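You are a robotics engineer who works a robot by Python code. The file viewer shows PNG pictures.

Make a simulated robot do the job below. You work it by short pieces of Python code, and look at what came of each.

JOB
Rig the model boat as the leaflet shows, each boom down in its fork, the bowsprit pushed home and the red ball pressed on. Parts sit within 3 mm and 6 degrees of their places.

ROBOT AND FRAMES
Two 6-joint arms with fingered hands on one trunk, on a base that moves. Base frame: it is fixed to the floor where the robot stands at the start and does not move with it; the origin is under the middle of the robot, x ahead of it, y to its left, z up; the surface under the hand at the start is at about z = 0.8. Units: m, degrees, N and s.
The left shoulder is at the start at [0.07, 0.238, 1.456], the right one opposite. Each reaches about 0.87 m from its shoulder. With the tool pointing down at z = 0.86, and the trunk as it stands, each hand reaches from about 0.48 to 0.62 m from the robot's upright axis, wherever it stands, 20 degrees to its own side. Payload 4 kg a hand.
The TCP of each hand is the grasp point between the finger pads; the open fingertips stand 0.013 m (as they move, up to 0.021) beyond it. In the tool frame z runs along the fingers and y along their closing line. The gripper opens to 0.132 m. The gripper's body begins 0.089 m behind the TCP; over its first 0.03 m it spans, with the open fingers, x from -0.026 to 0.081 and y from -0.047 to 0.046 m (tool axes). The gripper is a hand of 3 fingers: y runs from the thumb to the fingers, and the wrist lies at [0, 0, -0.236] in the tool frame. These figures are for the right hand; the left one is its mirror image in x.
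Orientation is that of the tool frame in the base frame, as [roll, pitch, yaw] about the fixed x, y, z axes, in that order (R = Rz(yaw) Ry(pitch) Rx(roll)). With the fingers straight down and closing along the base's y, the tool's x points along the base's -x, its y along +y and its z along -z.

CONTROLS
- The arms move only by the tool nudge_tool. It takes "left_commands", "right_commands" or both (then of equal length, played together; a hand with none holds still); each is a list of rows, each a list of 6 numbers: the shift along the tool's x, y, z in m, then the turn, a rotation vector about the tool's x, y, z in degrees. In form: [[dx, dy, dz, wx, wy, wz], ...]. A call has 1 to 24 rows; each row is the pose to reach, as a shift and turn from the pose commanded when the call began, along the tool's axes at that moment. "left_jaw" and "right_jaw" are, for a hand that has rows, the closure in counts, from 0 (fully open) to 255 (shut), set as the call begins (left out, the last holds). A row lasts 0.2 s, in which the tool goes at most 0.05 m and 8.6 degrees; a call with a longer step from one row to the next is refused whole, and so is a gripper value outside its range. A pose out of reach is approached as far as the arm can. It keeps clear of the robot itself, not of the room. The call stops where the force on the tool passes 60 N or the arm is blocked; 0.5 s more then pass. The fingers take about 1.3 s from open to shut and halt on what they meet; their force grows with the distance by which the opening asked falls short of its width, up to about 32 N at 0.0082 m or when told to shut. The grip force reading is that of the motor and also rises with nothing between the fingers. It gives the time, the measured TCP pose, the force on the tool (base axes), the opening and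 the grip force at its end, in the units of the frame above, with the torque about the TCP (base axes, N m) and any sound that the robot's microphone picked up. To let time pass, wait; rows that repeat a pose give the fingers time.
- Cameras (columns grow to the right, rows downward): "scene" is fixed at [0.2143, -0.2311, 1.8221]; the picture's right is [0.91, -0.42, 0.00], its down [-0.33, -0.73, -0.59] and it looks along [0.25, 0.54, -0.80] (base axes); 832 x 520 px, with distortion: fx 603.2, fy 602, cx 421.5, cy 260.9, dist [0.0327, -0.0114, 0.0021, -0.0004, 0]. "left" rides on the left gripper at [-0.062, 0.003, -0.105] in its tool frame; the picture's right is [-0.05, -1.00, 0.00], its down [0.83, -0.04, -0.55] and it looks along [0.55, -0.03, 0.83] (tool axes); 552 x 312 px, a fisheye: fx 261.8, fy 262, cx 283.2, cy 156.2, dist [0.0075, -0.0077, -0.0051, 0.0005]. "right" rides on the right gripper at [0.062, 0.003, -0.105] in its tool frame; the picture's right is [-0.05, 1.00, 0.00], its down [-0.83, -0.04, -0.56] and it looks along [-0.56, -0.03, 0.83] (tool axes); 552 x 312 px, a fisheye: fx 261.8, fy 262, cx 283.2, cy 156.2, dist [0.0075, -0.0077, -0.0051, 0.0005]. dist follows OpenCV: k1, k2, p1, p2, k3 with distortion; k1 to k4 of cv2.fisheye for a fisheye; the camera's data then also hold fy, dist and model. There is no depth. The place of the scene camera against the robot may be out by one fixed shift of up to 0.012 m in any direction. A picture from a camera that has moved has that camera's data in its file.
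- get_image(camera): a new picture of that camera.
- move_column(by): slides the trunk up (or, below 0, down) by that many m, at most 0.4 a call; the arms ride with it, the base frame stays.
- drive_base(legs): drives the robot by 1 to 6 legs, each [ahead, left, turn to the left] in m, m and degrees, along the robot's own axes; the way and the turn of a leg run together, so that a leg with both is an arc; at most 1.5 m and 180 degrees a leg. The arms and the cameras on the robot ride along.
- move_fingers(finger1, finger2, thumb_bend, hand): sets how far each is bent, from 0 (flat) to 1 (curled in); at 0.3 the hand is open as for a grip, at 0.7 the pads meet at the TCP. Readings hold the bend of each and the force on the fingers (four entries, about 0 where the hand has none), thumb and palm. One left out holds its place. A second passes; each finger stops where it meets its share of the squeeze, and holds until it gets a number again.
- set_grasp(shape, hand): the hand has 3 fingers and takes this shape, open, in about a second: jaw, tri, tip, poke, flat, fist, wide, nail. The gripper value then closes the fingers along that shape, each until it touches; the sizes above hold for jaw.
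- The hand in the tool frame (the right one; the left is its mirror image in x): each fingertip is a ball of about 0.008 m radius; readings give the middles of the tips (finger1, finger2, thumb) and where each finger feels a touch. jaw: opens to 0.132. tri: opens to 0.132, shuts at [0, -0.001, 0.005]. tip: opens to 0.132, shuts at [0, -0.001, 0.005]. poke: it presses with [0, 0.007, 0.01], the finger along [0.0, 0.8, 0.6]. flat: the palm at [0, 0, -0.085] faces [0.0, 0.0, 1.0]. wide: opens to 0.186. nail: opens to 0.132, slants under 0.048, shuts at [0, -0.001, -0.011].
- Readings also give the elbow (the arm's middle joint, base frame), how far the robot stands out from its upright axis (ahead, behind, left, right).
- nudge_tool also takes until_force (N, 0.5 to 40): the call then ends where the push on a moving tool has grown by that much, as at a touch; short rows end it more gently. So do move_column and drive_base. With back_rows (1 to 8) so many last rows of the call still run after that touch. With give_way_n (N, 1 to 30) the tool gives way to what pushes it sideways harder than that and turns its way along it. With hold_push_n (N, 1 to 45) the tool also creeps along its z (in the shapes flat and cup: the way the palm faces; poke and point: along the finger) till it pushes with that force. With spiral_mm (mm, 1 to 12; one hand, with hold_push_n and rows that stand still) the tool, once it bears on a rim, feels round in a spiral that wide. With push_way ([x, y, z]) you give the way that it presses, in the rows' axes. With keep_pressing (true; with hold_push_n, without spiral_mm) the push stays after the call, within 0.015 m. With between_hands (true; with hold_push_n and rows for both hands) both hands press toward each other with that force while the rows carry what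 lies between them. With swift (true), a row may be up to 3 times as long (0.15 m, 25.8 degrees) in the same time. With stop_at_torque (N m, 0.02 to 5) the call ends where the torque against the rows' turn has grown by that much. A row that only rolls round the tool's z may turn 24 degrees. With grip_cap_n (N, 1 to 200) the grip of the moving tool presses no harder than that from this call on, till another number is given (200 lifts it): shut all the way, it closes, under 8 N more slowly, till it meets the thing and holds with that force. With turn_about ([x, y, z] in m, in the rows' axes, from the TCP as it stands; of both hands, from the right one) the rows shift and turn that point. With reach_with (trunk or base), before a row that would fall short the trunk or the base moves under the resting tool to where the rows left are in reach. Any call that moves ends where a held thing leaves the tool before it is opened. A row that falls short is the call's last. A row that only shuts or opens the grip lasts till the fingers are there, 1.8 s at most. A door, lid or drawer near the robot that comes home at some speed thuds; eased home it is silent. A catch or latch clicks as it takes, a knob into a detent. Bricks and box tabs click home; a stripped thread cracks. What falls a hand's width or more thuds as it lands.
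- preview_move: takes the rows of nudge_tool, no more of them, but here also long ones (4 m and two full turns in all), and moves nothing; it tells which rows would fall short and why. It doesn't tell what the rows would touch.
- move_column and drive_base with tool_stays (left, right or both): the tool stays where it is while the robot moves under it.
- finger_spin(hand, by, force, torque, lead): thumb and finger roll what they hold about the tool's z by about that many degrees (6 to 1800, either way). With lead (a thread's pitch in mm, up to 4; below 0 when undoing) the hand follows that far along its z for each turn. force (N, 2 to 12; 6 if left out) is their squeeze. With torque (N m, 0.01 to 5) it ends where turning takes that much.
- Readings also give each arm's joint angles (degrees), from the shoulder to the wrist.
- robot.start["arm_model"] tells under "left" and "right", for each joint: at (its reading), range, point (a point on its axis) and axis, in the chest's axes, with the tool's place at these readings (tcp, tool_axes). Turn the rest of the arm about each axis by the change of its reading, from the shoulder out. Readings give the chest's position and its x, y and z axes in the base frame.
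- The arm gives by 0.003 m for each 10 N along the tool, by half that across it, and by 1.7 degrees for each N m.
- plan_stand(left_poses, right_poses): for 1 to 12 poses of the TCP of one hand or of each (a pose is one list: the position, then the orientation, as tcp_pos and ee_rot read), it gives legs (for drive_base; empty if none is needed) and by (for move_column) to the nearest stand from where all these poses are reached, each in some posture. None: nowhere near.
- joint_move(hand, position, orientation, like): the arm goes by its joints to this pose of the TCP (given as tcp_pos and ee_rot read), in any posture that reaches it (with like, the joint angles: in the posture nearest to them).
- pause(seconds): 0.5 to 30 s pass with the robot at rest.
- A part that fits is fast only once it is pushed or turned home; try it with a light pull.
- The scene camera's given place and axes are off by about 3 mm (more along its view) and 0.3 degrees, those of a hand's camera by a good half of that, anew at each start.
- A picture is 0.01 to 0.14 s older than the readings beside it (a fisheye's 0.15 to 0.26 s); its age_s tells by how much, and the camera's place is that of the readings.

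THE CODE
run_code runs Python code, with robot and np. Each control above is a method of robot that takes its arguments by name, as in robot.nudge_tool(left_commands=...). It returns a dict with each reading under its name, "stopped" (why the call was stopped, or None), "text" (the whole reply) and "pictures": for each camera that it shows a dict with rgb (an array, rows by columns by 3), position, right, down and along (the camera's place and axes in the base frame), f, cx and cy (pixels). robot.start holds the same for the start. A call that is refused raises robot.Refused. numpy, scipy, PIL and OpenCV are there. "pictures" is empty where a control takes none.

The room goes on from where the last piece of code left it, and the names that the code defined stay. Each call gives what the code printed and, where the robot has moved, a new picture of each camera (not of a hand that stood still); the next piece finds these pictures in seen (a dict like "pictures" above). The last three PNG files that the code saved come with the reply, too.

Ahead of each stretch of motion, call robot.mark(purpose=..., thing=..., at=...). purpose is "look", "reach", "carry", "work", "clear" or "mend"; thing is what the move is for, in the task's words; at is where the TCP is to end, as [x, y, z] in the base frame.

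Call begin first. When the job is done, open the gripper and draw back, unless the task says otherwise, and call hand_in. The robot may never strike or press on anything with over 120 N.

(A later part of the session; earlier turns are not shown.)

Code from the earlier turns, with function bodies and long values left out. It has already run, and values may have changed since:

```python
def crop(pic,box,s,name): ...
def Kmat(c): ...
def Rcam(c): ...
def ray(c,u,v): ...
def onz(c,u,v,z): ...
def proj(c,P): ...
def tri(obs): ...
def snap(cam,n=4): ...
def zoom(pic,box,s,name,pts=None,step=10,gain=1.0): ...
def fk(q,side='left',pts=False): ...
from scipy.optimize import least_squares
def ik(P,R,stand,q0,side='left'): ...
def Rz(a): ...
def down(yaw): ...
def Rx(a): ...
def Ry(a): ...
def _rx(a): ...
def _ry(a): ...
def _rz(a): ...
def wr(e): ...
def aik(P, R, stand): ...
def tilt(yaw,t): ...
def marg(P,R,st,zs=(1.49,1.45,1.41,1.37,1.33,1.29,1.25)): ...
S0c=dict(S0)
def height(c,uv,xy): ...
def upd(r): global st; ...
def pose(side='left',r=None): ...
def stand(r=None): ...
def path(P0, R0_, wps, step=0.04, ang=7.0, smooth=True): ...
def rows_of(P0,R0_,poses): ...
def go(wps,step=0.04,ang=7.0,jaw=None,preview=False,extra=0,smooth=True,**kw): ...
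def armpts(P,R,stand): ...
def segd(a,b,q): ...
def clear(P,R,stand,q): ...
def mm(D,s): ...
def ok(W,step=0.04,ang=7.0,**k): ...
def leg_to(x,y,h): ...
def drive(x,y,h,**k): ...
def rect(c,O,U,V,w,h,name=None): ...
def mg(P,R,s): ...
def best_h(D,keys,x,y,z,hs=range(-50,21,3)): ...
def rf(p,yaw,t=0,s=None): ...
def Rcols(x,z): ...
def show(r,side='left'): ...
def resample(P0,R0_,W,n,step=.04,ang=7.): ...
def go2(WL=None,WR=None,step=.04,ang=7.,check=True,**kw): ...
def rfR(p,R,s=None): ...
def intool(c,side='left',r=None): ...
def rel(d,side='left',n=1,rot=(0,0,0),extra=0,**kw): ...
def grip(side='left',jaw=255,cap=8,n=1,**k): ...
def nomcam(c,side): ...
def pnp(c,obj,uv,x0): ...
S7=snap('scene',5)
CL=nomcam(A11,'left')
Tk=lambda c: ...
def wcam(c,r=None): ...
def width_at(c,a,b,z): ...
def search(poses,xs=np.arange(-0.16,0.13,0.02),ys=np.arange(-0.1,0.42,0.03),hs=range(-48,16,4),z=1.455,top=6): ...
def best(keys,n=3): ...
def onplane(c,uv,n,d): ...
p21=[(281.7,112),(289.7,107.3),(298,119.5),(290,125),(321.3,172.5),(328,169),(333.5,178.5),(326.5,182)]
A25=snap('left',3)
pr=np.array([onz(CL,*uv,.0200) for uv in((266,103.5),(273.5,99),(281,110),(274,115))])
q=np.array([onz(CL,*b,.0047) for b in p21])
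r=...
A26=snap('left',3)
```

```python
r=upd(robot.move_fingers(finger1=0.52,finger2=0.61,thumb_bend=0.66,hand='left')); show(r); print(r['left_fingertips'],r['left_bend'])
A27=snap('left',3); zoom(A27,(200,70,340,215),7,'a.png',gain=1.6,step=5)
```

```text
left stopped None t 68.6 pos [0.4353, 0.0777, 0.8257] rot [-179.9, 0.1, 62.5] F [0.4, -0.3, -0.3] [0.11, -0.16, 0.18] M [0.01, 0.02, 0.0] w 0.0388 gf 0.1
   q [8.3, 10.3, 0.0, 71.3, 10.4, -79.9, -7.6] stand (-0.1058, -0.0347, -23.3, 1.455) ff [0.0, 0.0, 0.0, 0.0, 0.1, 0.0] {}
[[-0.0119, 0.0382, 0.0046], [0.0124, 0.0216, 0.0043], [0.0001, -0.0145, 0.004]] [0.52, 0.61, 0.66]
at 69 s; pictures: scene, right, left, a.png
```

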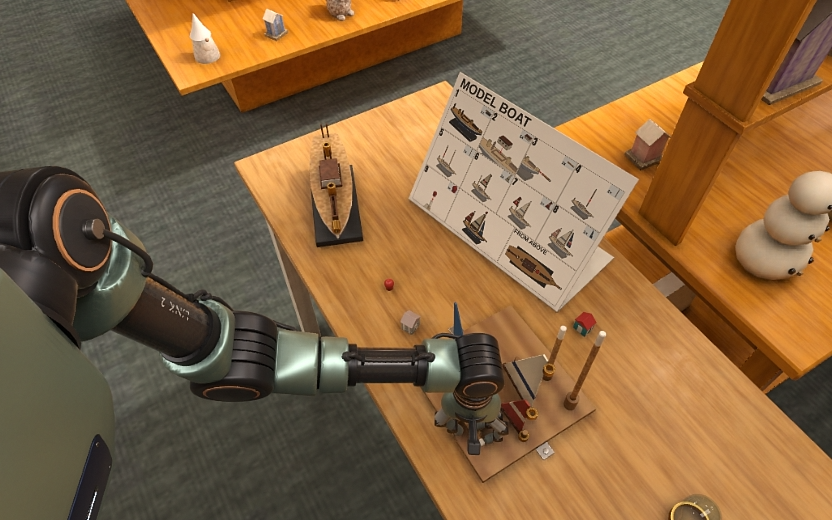

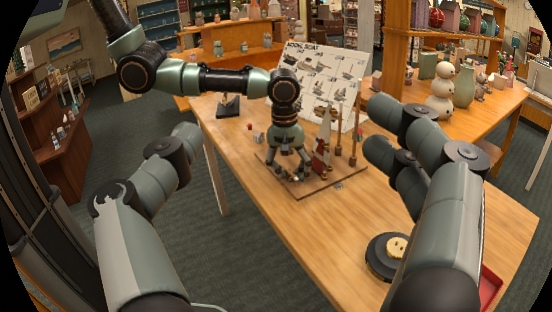

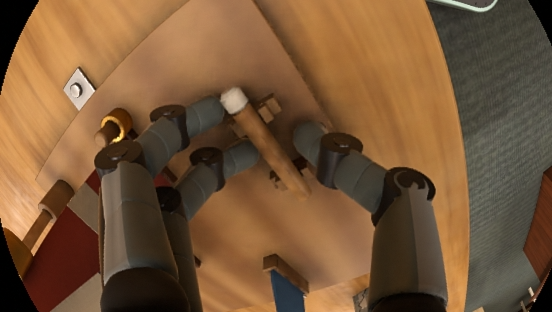

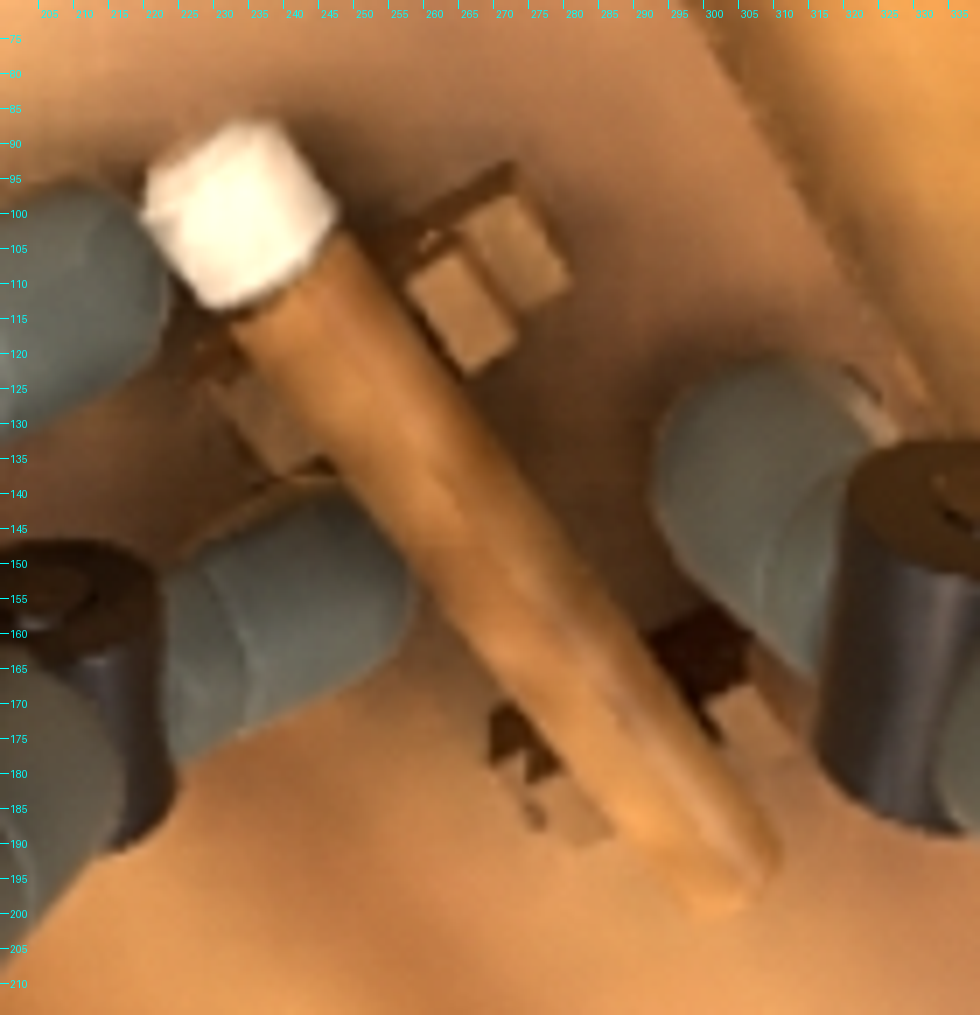

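```python
q=np.array([onz(CL,*uv,.0035) for uv in((230,93),(263,139),(296,184))]); print(q)
t_=(q[2]-q[0])[:2]; t_/=np.linalg.norm(t_); n_=np.array([-t_[1],t_[0]]); print(t_,n_,q[:,:2]@n_,q[0,:2]@t_)
dn=(q[:,:2]@n_).mean()-n_@[.0061,.0002]; print(dn)
robot.mark(purpose='mend',thing='bowsprit',at=[.442,.078,.827])
rel((dn*n_[0],dn*n_[1],-.0013),'left',1,grip_cap_n=10)
A28=snap('left',3); zoom(A28,(200,70,340,215),7,'a.png',gain=1.6,step=5,pts=proj(CL,np.array([[.0061+a*t_[0],.0002+a*t_[1],.0045] for a in np.arange(-.035,.036,.01)])))
```

```text
[[-0.022   0.0251  0.0035]
 [ 0.0007  0.0101  0.0035]
 [ 0.0274 -0.0078  0.0035]]
[ 0.8325 -0.554 ] [0.554  0.8325] [0.0087 0.0088 0.0087] -0.032197880579438155
0.00521714440289206
left stopped None t 69.2 pos [0.4408, 0.0775, 0.8266] rot [-179.9, 0.0, 62.6] F [-0.1, -0.3, -0.8]  M [-0.01, -0.04, 0.0] w 0.0392 gf 0.1
   q [9.1, 10.5, 0.0, 70.5, 10.5, -79.9, -7.8] stand (-0.1058, -0.0347, -23.3, 1.455) ff [0.0, 0.0, 0.0, 0.0, 0.0, 0.0] {}
at 69 s; pictures: scene, right, left, a.png
```

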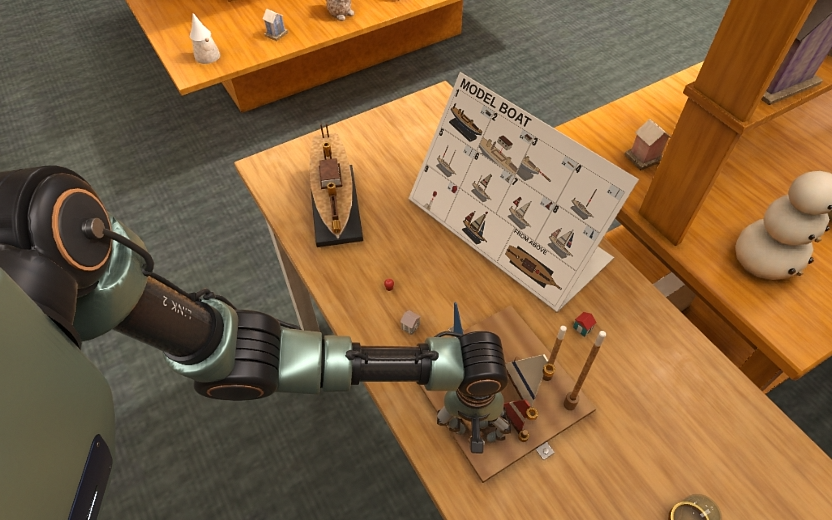

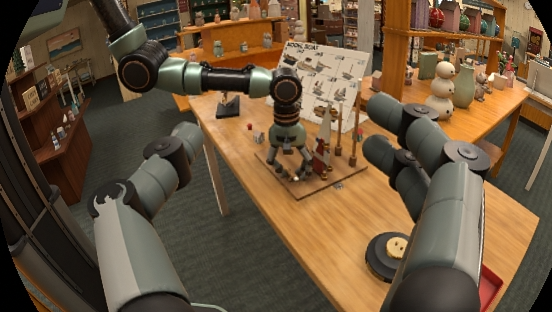

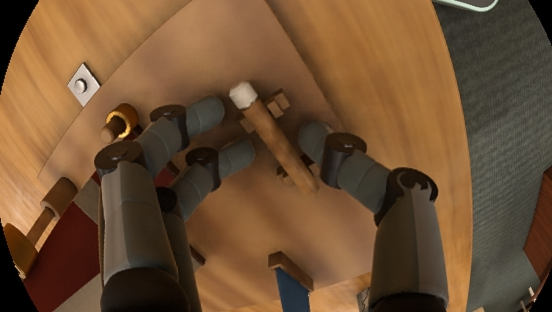

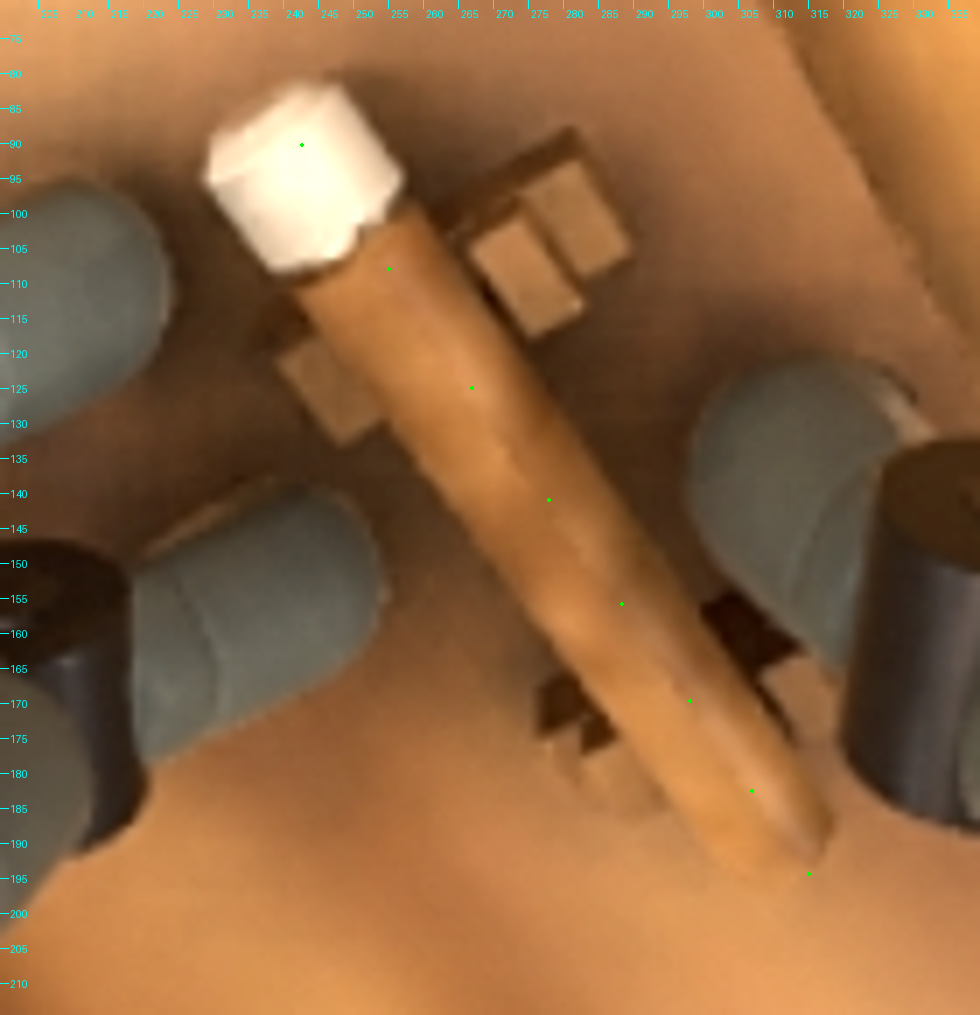

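```python
r=upd(robot.move_fingers(finger2=0.69,thumb_bend=0.70,hand='left')); show(r); print(r['left_fingertips'],r['left_bend'])
A29=snap('left',3); zoom(A29,(200,70,340,215),7,'a.png',gain=1.6,step=5)
```

```text
left stopped None t 70.4 pos [0.4386, 0.0777, 0.8273] rot [-179.9, 0.0, 62.6] F [-0.7, -0.2, 1.5] [-0.77, 0.29, -0.3] M [0.01, -0.02, 0.0] w 0.0325 gf 2.5
   q [9.1, 10.5, 0.0, 70.5, 10.5, -79.9, -7.8] stand (-0.1058, -0.0347, -23.3, 1.455) ff [0.1, 2.1, 0.0, 0.0, 2.7, 0.0] {'left_touch': [None, [0.0087, 0.0075, 0.0044], [0.0046, -0.0025, 0.0042]]}
[[-0.0119, 0.0382, 0.0046], [0.0122, 0.0123, 0.0061], [0.0004, -0.0079, 0.0036]] [0.52, 0.67, 0.7]
at 70 s; pictures: scene, left, a.png
```

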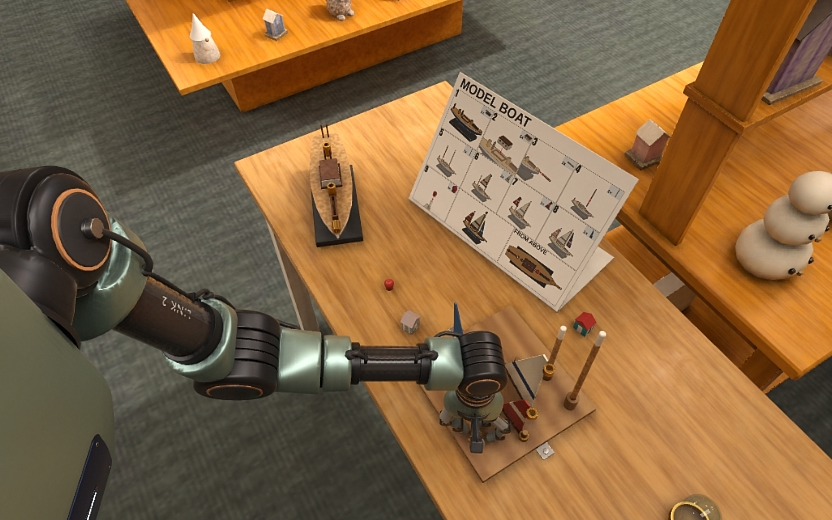

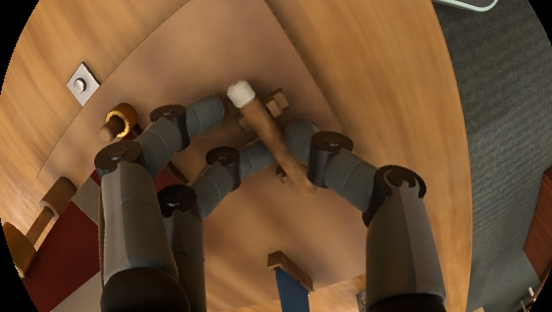

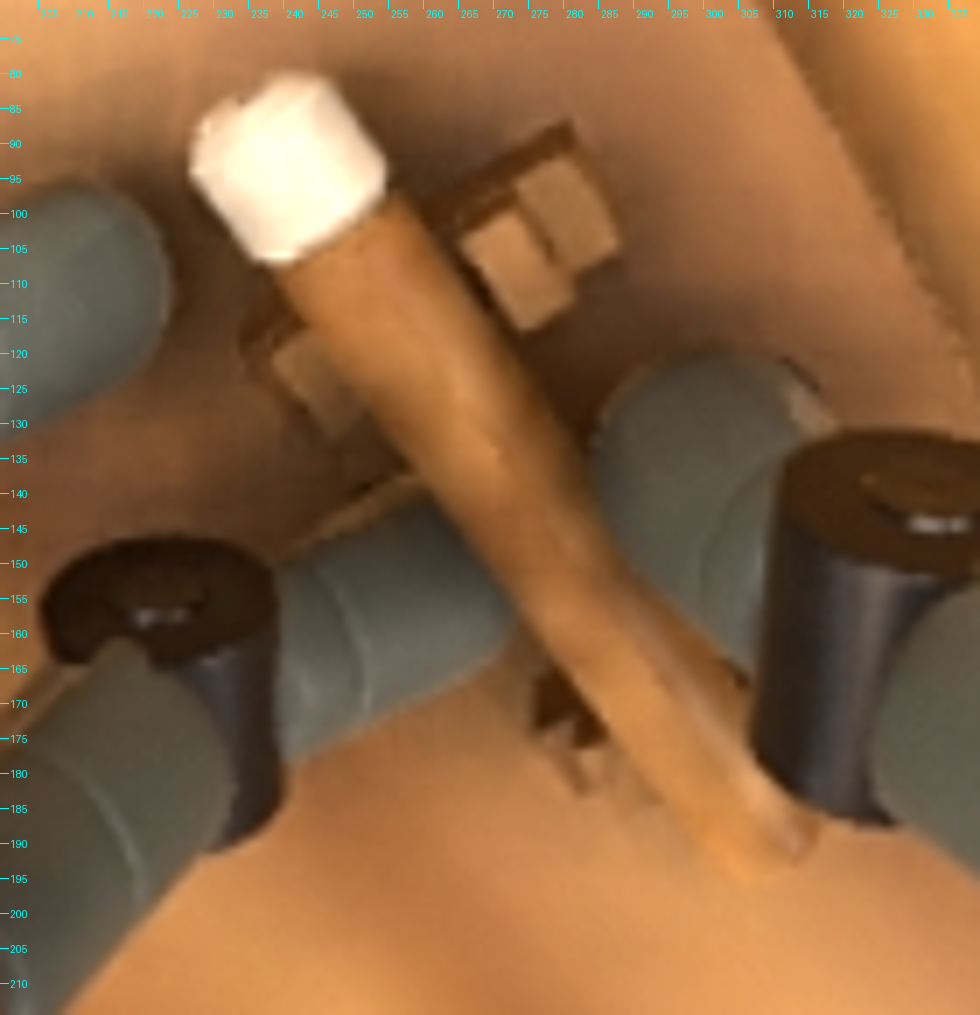

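```python
ms=np.array([.3991,.6303,.902]); sm=onz(S0c,330.5,184.7,.902); off=ms-sm; print(off)
mouth=onz(S0c,336.6,230,.883)+off; print(mouth,onz(S0c,335.5,220,.89)+off)
zoom(S7,(322,205,352,245),25,'b.png',step=5,gain=1.2)
robot.mark(purpose='carry',thing='bowsprit',at=[.355,.475,.888])
r=upd(robot.nudge_tool(left_commands=[[0,-.0005,-.003,0,0,0],[0,-.0008,-.008,0,0,0],[0,-.0008,-.018,0,0,0]])); show(r); print(r['left_fingertips'],r['left_bend'])
A30=snap('left',3); zoom(A30,(200,70,340,215),7,'a.png',gain=1.6,step=5)
```

```text
[-0.0001 -0.0191  0.    ]
[0.3724 0.5249 0.883 ] [0.378  0.5448 0.89  ]
left stopped None t 71.4 pos [0.4394, 0.0792, 0.8437] rot [-179.9, 0.0, 62.6] F [-0.5, -0.4, -0.1]  M [0.0, -0.01, -0.04] w 0.0348 gf 2.7
   q [8.0, 11.1, 0.0, 74.8, 11.1, -83.1, -7.2] stand (-0.1058, -0.0347, -23.3, 1.455) ff [0.0, 2.8, 0.0, 0.0, 2.8, 0.0] {'left_touch': [None, [0.0075, 0.0039, 0.0046], [0.0033, -0.0046, 0.0041]]}
[[-0.0119, 0.0382, 0.0046], [0.0119, 0.0091, 0.0051], [0.0004, -0.0114, 0.0035]] [0.52, 0.69, 0.69]
at 71 s; pictures: scene, right, left, b.png, a.png
```

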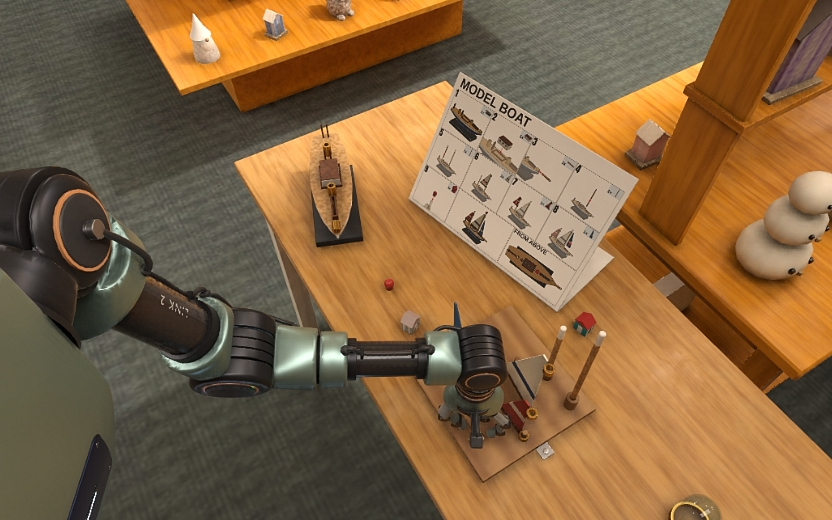

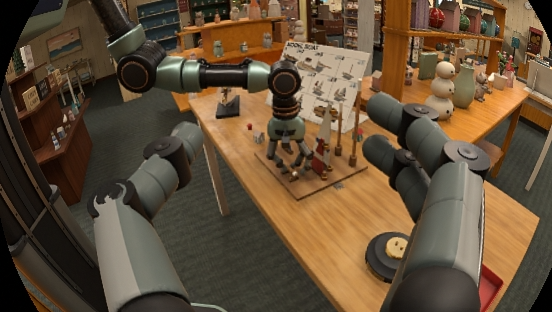

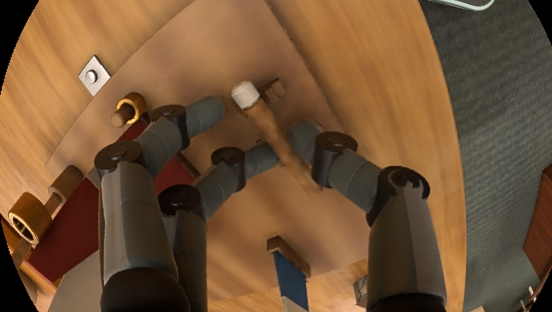

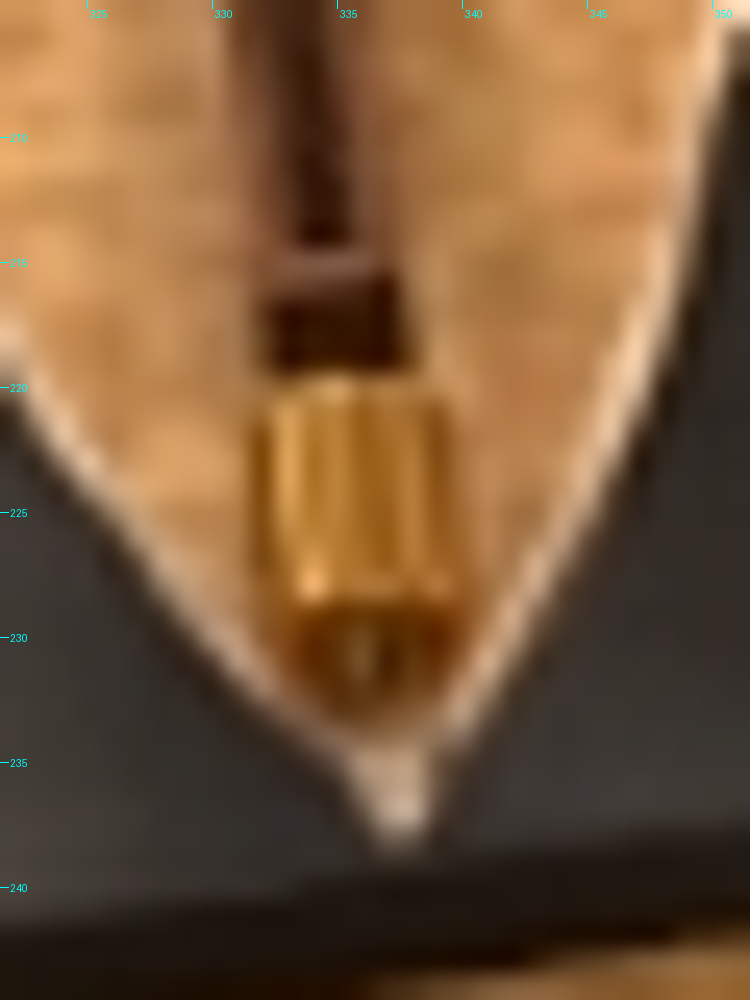

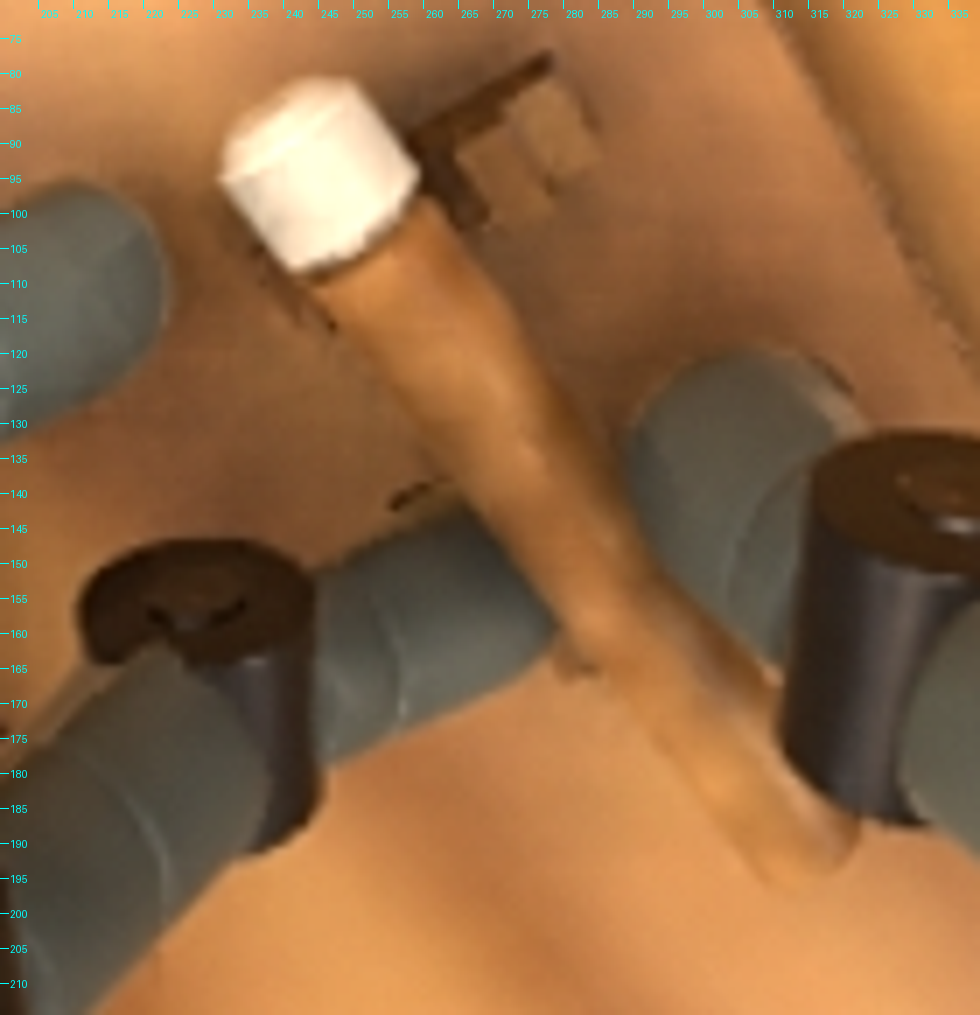

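```python
ax=np.array([np.cos(np.radians(75.2)),np.sin(np.radians(75.2)),0])
tipT=np.array([.0335,-.019,.0044]); Rb_=down(75.2-33.7)
mouth=np.array([.3722,.526,.886]); Ph=mouth-.032*ax-Rb_@tipT; print(Ph)
W=[((.415,.11,.89),down(61)),((.385,.25,.915),down(54)),((.362,.39,.905),down(45)),(Ph,Rb_)]
print([np.round(aik(P,R,stand()),0) for P,R in path(*pose(),W,.035)][::2])
robot.mark(purpose='carry',thing='bowsprit',at=list(map(float,Ph)))
r=go2(W,step=.032)
A31=snap('left',4); W31=wcam(A31); zoom(A31,(220,130,420,312),6,'a.png',gain=1.3)
S31=snap('scene',4); zoom(S31,(300,170,380,280),10,'b.png',gain=1.1)
```

```text
[0.3515 0.4586 0.8904]
[array([ 5., 13., 83., 88., 27.]), array([-3., 23., 94., 91., 24.]), array([-11.,  36.,  98.,  86.,  29.]), array([-19.,  50.,  98.,  76.,  28.]), array([-29.,  61.,  94.,  63.,  20.]), array([-38.,  69.,  87.,  51.,  15.]), array([-39.,  68.,  76.,  47.,  15.])]
left stopped None t 75.3 pos [0.3547, 0.459, 0.8915] rot [179.9, 0.2, 41.2] F [-1.5, -1.1, -0.1]  M [0.01, -0.01, 0.01] w 0.035 gf 3.1
   q [-39.7, 69.2, 0.0, 76.0, 81.5, -46.5, -43.9] stand (-0.1058, -0.0347, -23.3, 1.4543) ff [0.0, 2.8, 0.0, 0.0, 2.8, 0.0] {'left_touch': [None, [0.0075, 0.0042, 0.0042], [0.0046, -0.0043, 0.0033]]}
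at 75 s; pictures: scene, right, left, a.png, b.png
```

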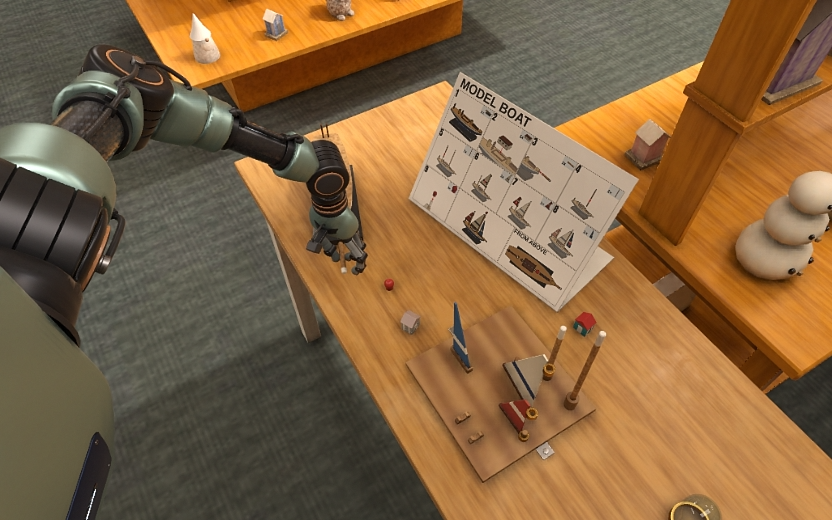

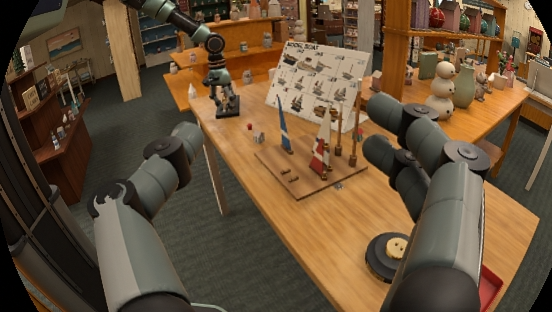

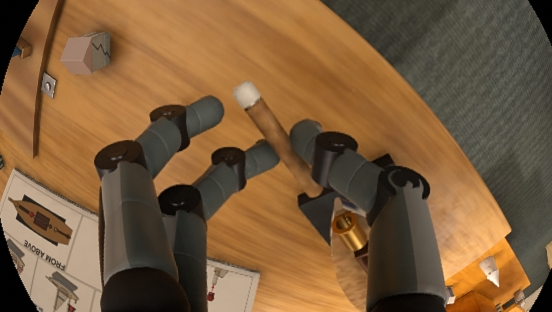

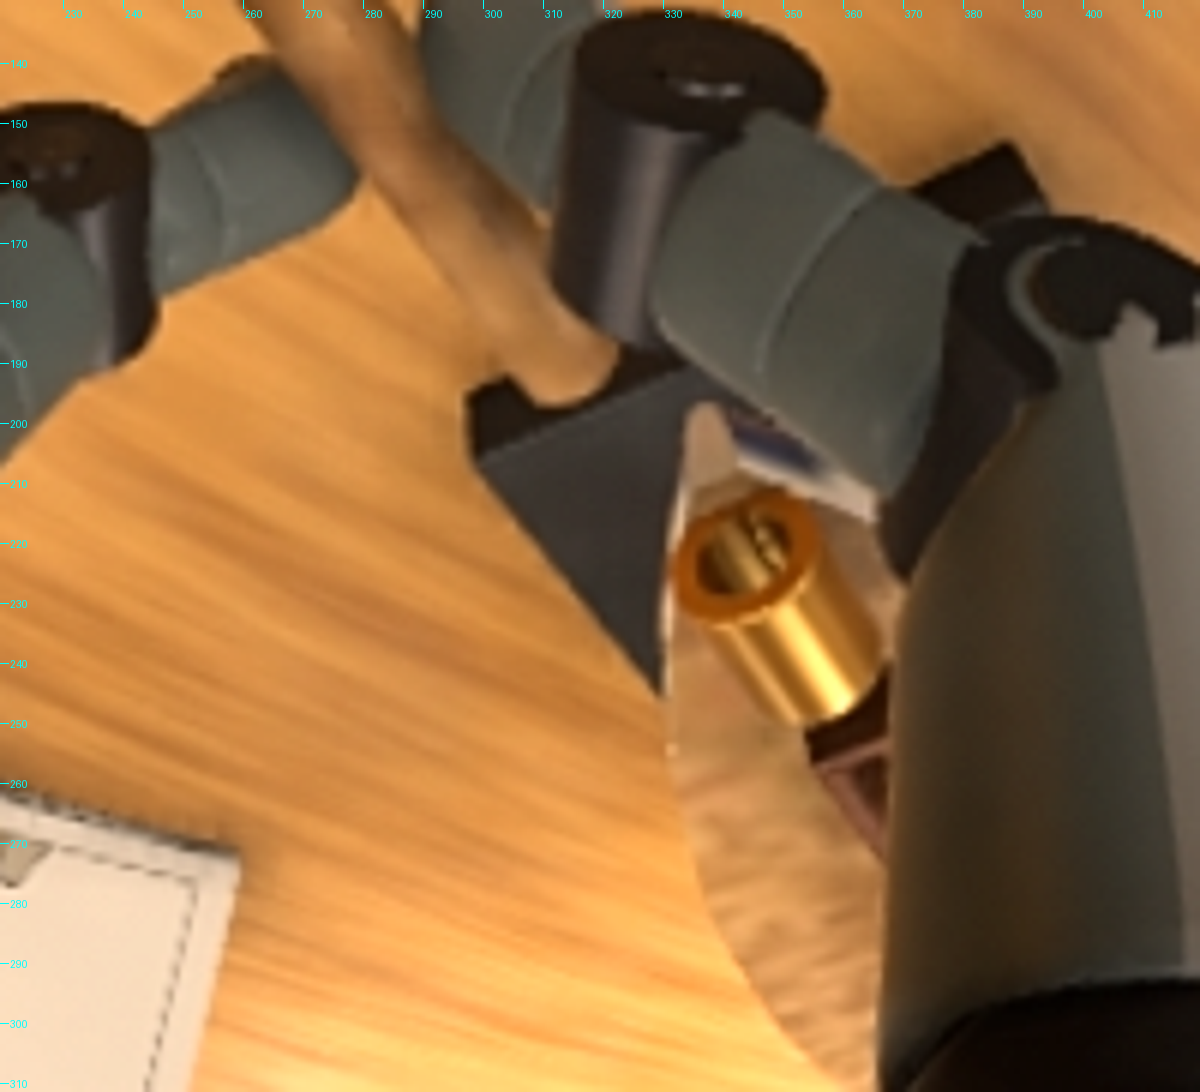

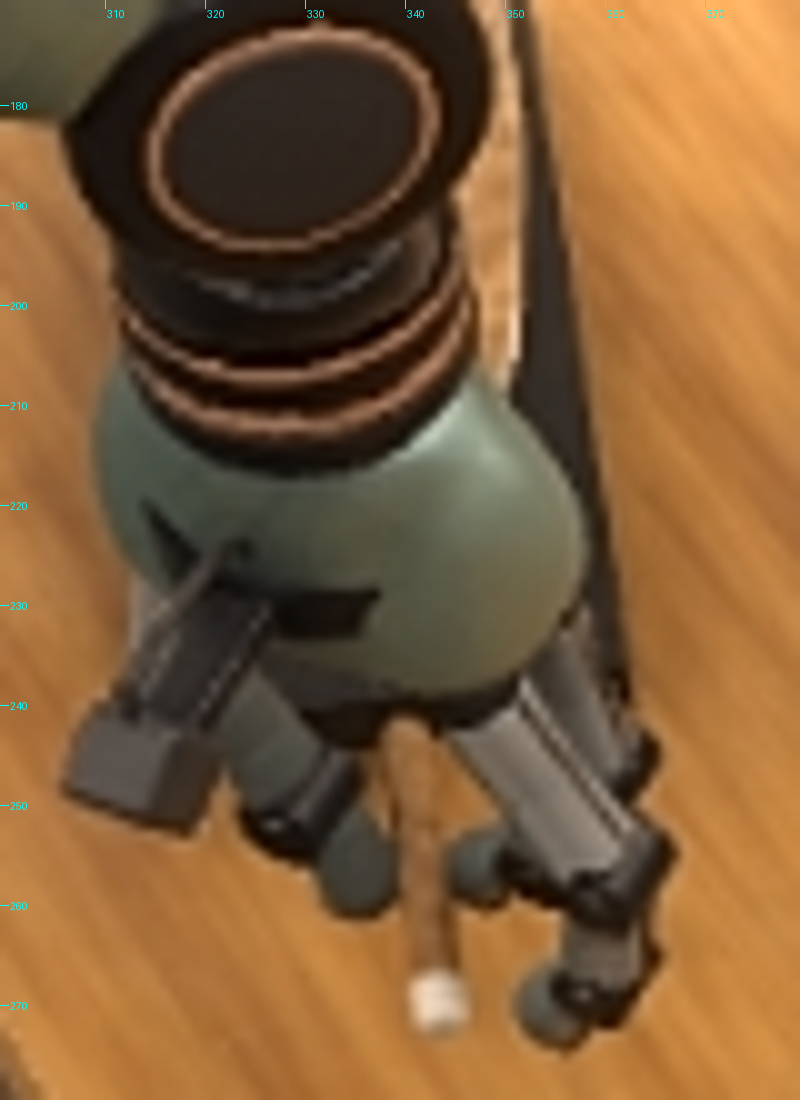

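```python
A31=snap('left',8); W31=wcam(A31)
zoom(A31,(295,170,375,262),13,'a.png',gain=1.2,step=5)
zoom(A31,(222,70,332,205),8,'b.png',gain=1.2,step=5)
for z in(0,.004,.008,.012): print(z,onz(CL,344,222,z),width_at(CL,(331.8,226.5),(356,217),z))
print('socket dia',width_at(CL,(271.2,27.5),(318,27.5),-.004),width_at(CL,(280.2,27.5),(309.4,27.5),-.004))
```

```text
0 [ 0.0532 -0.039   0.    ] 0.01589898129147175
0.004 [ 0.0576 -0.0406  0.004 ] 0.016509306868879494
0.008 [ 0.062  -0.0423  0.008 ] 0.017119632446287253
0.012 [ 0.0664 -0.0439  0.012 ] 0.01772995802369498
socket dia 0.017326902823911694 0.01079689673018413
at 75 s; pictures: a.png, b.png
```

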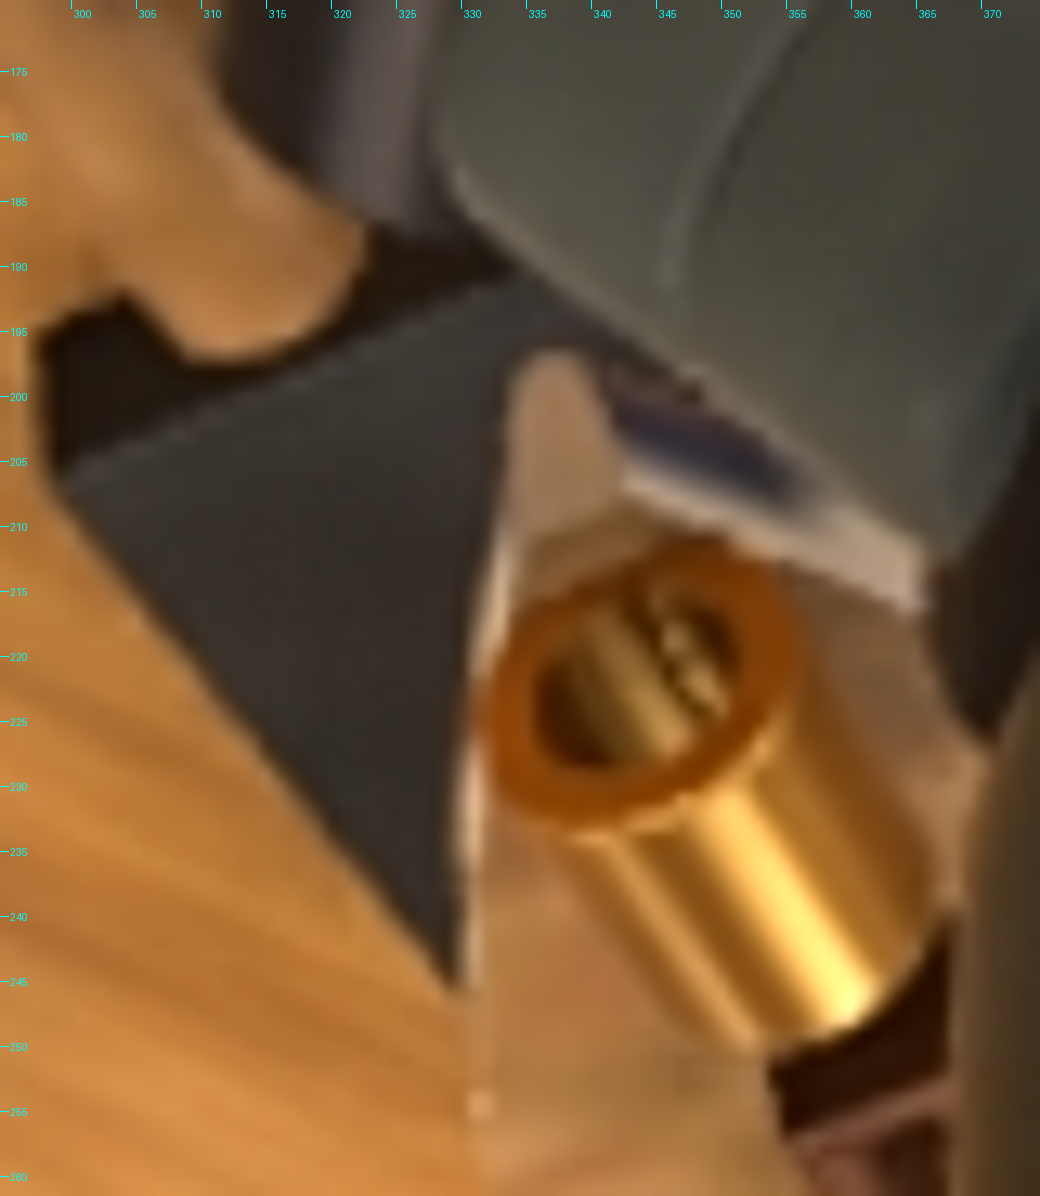

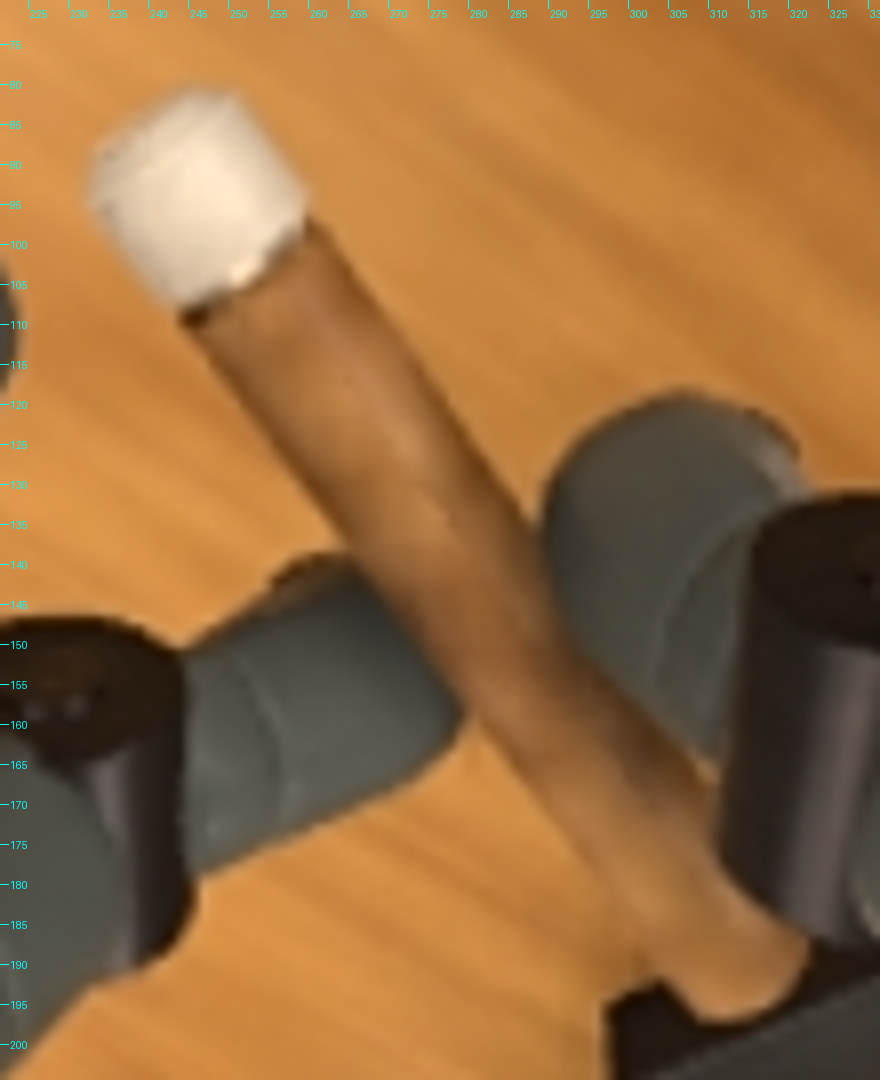

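```python
outer=[(331.7,224.5),(332.5,229.5),(336,232.7),(340,233.5),(346,231.5),(352,227),(355.5,221),(356,217),(354,213),(349.5,211),(343,213),(336,217.5),(333,221)]
inner=[(335.5,224),(337,227.7),(341,229),(346,227.5),(350,223.5),(351.7,219.5),(350,216),(346.5,214.7),(341,216.3),(337,219.8)]
rear=[(352.5,250.5),(357,249.7),(362,246.5),(365.5,241.5)]
def circ_res(c,pts,C,a,r):
    o=np.array(c['position']); out=[]
    for uv in pts:
        d=ray(c,*uv); p_=o+d*((C-o)@a)/(d@a); out.append(np.linalg.norm(p_-C)-r)
    return out
def axis(yaw,pit): y,p_=np.radians([yaw,pit]); return np.array([np.cos(y)*np.cos(p_),np.sin(y)*np.cos(p_),np.sin(p_)])
def line_d(c,uv,C,a):
    d=ray(c,*uv); m=np.cross(d,a); return (C-np.array(c['position']))@m/np.linalg.norm(m)
for z in(.004,.008,.012):
    f=lambda x:1000*np.r_[circ_res(CL,outer,np.array([x[0],x[1],z]),axis(-33.8,x[2]),x[3]),circ_res(CL,inner,np.array([x[0],x[1],z]),axis(-33.8,x[2]),x[4]),circ_res(CL,rear,np.array([x[0],x[1],z])+x[5]*axis(-33.8,x[2]),axis(-33.8,x[2]),x[3])]
    s=least_squares(f,[.06,-.04,0,.0085,.0055,.025],x_scale=[.001,.001,1,.001,.001,.001]); print(z,s.x,np.std(s.fun).round(3),'n',s.x[:2]@[.555,.832],'t',s.x[:2]@[.832,-.555])
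le=[(246,112.5),(255,125),(263.5,136.5),(281,161),(291,174),(304.5,192)]; ri=[(262.5,98.5),(271,111),(280.5,124.5),(287,134)]
for pit in(-3,0,3):
    f=lambda x:1000*np.array([abs(line_d(CL,uv,np.array([.0055,x[0],.004]),axis(x[1],pit)))-x[2] for uv in le+ri])
    s=least_squares(f,[0,-33.7,.005],x_scale=[.001,1,.001]); a=axis(s.x[1],pit); C=np.array([.0055,s.x[0],.004])
    g=lambda x:1000*np.array(circ_res(CL,[(309,197),(313,197.7),(317.5,195.7),(321,191.5)],C+x[0]*a,a,x[1]))
    s2=least_squares(g,[.033,.004],x_scale=[.001,.001]); e_=C+s2.x[0]*a
    print(pit,s.x,np.std(s.fun).round(3),'end',s2.x,e_,'n',e_[:2]@[.555,.832],'t',e_[:2]@[.832,-.555])
```

```text
0.004 [ 0.0575 -0.0403 -4.2462  0.0084  0.0056  0.0204] 0.273 n -0.0016530608245163762 t 0.07022396989742544
0.008 [ 0.0619 -0.042  -4.2462  0.0087  0.0058  0.0212] 0.284 n -0.0005651186997560437 t 0.07479577640743211
0.012 [ 0.0663 -0.0436 -4.2462  0.009   0.006   0.0219] 0.294 n 0.000522823693913091 t 0.0793675831270862
-3 [ -0.0003 -35.2247   0.0049] 0.068 end [0.0315 0.0045] [ 0.0312 -0.0184  0.0024] n 0.0019708581118205552 t 0.03614750236828053
0 [ -0.0003 -34.1615   0.0049] 0.073 end [0.0326 0.0045] [ 0.0325 -0.0186  0.004 ] n 0.002577722826219355 t 0.03736106875390124
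3 [ -0.0002 -33.0964   0.0048] 0.084 end [0.0341 0.0046] [ 0.034  -0.0188  0.0058] n 0.0032343477350706695 t 0.03870250642732679
at 75 s; pictures: none, as the robot has not moved
```

```python
tt=np.array([.829,-.559,0]); nn=np.array([.559,.829,0]); zz=np.array([0,0,1.])
def tnz(t,n,z): return [float(v) for v in t*tt+n*nn+z*zz]+[0,0,0]
robot.mark(purpose='carry',thing='bowsprit',at=[.362,.503,.8905])
r=upd(robot.nudge_tool(left_commands=[tnz(.012,-.003,.0007),tnz(.021,-.004,.001),tnz(.028,-.004,.001)])); show(r)
A32=snap('left',8); W32=wcam(A32); zoom(A32,(280,160,360,245),14,'a.png',gain=1.2,step=5)
S32=snap('scene',6); zoom(S32,(315,205,365,275),16,'b.png',gain=1.1,step=5)
```

```text
left stopped None t 76.5 pos [0.3569, 0.4869, 0.8911] rot [179.8, 0.2, 41.2] F [-1.0, -0.2, 0.4]  M [-0.03, 0.01, 0.0] w 0.035 gf 2.6
   q [-37.4, 68.1, 0.0, 69.7, 85.1, -47.6, -51.6] stand (-0.1058, -0.0347, -23.3, 1.4543) ff [0.0, 2.7, 0.1, 0.0, 2.8, 0.1] {'left_touch': [None, [0.008, 0.0036, 0.0042], [0.0051, -0.0049, 0.0046]]}
at 76 s; pictures: scene, right, left, a.png, b.png
```

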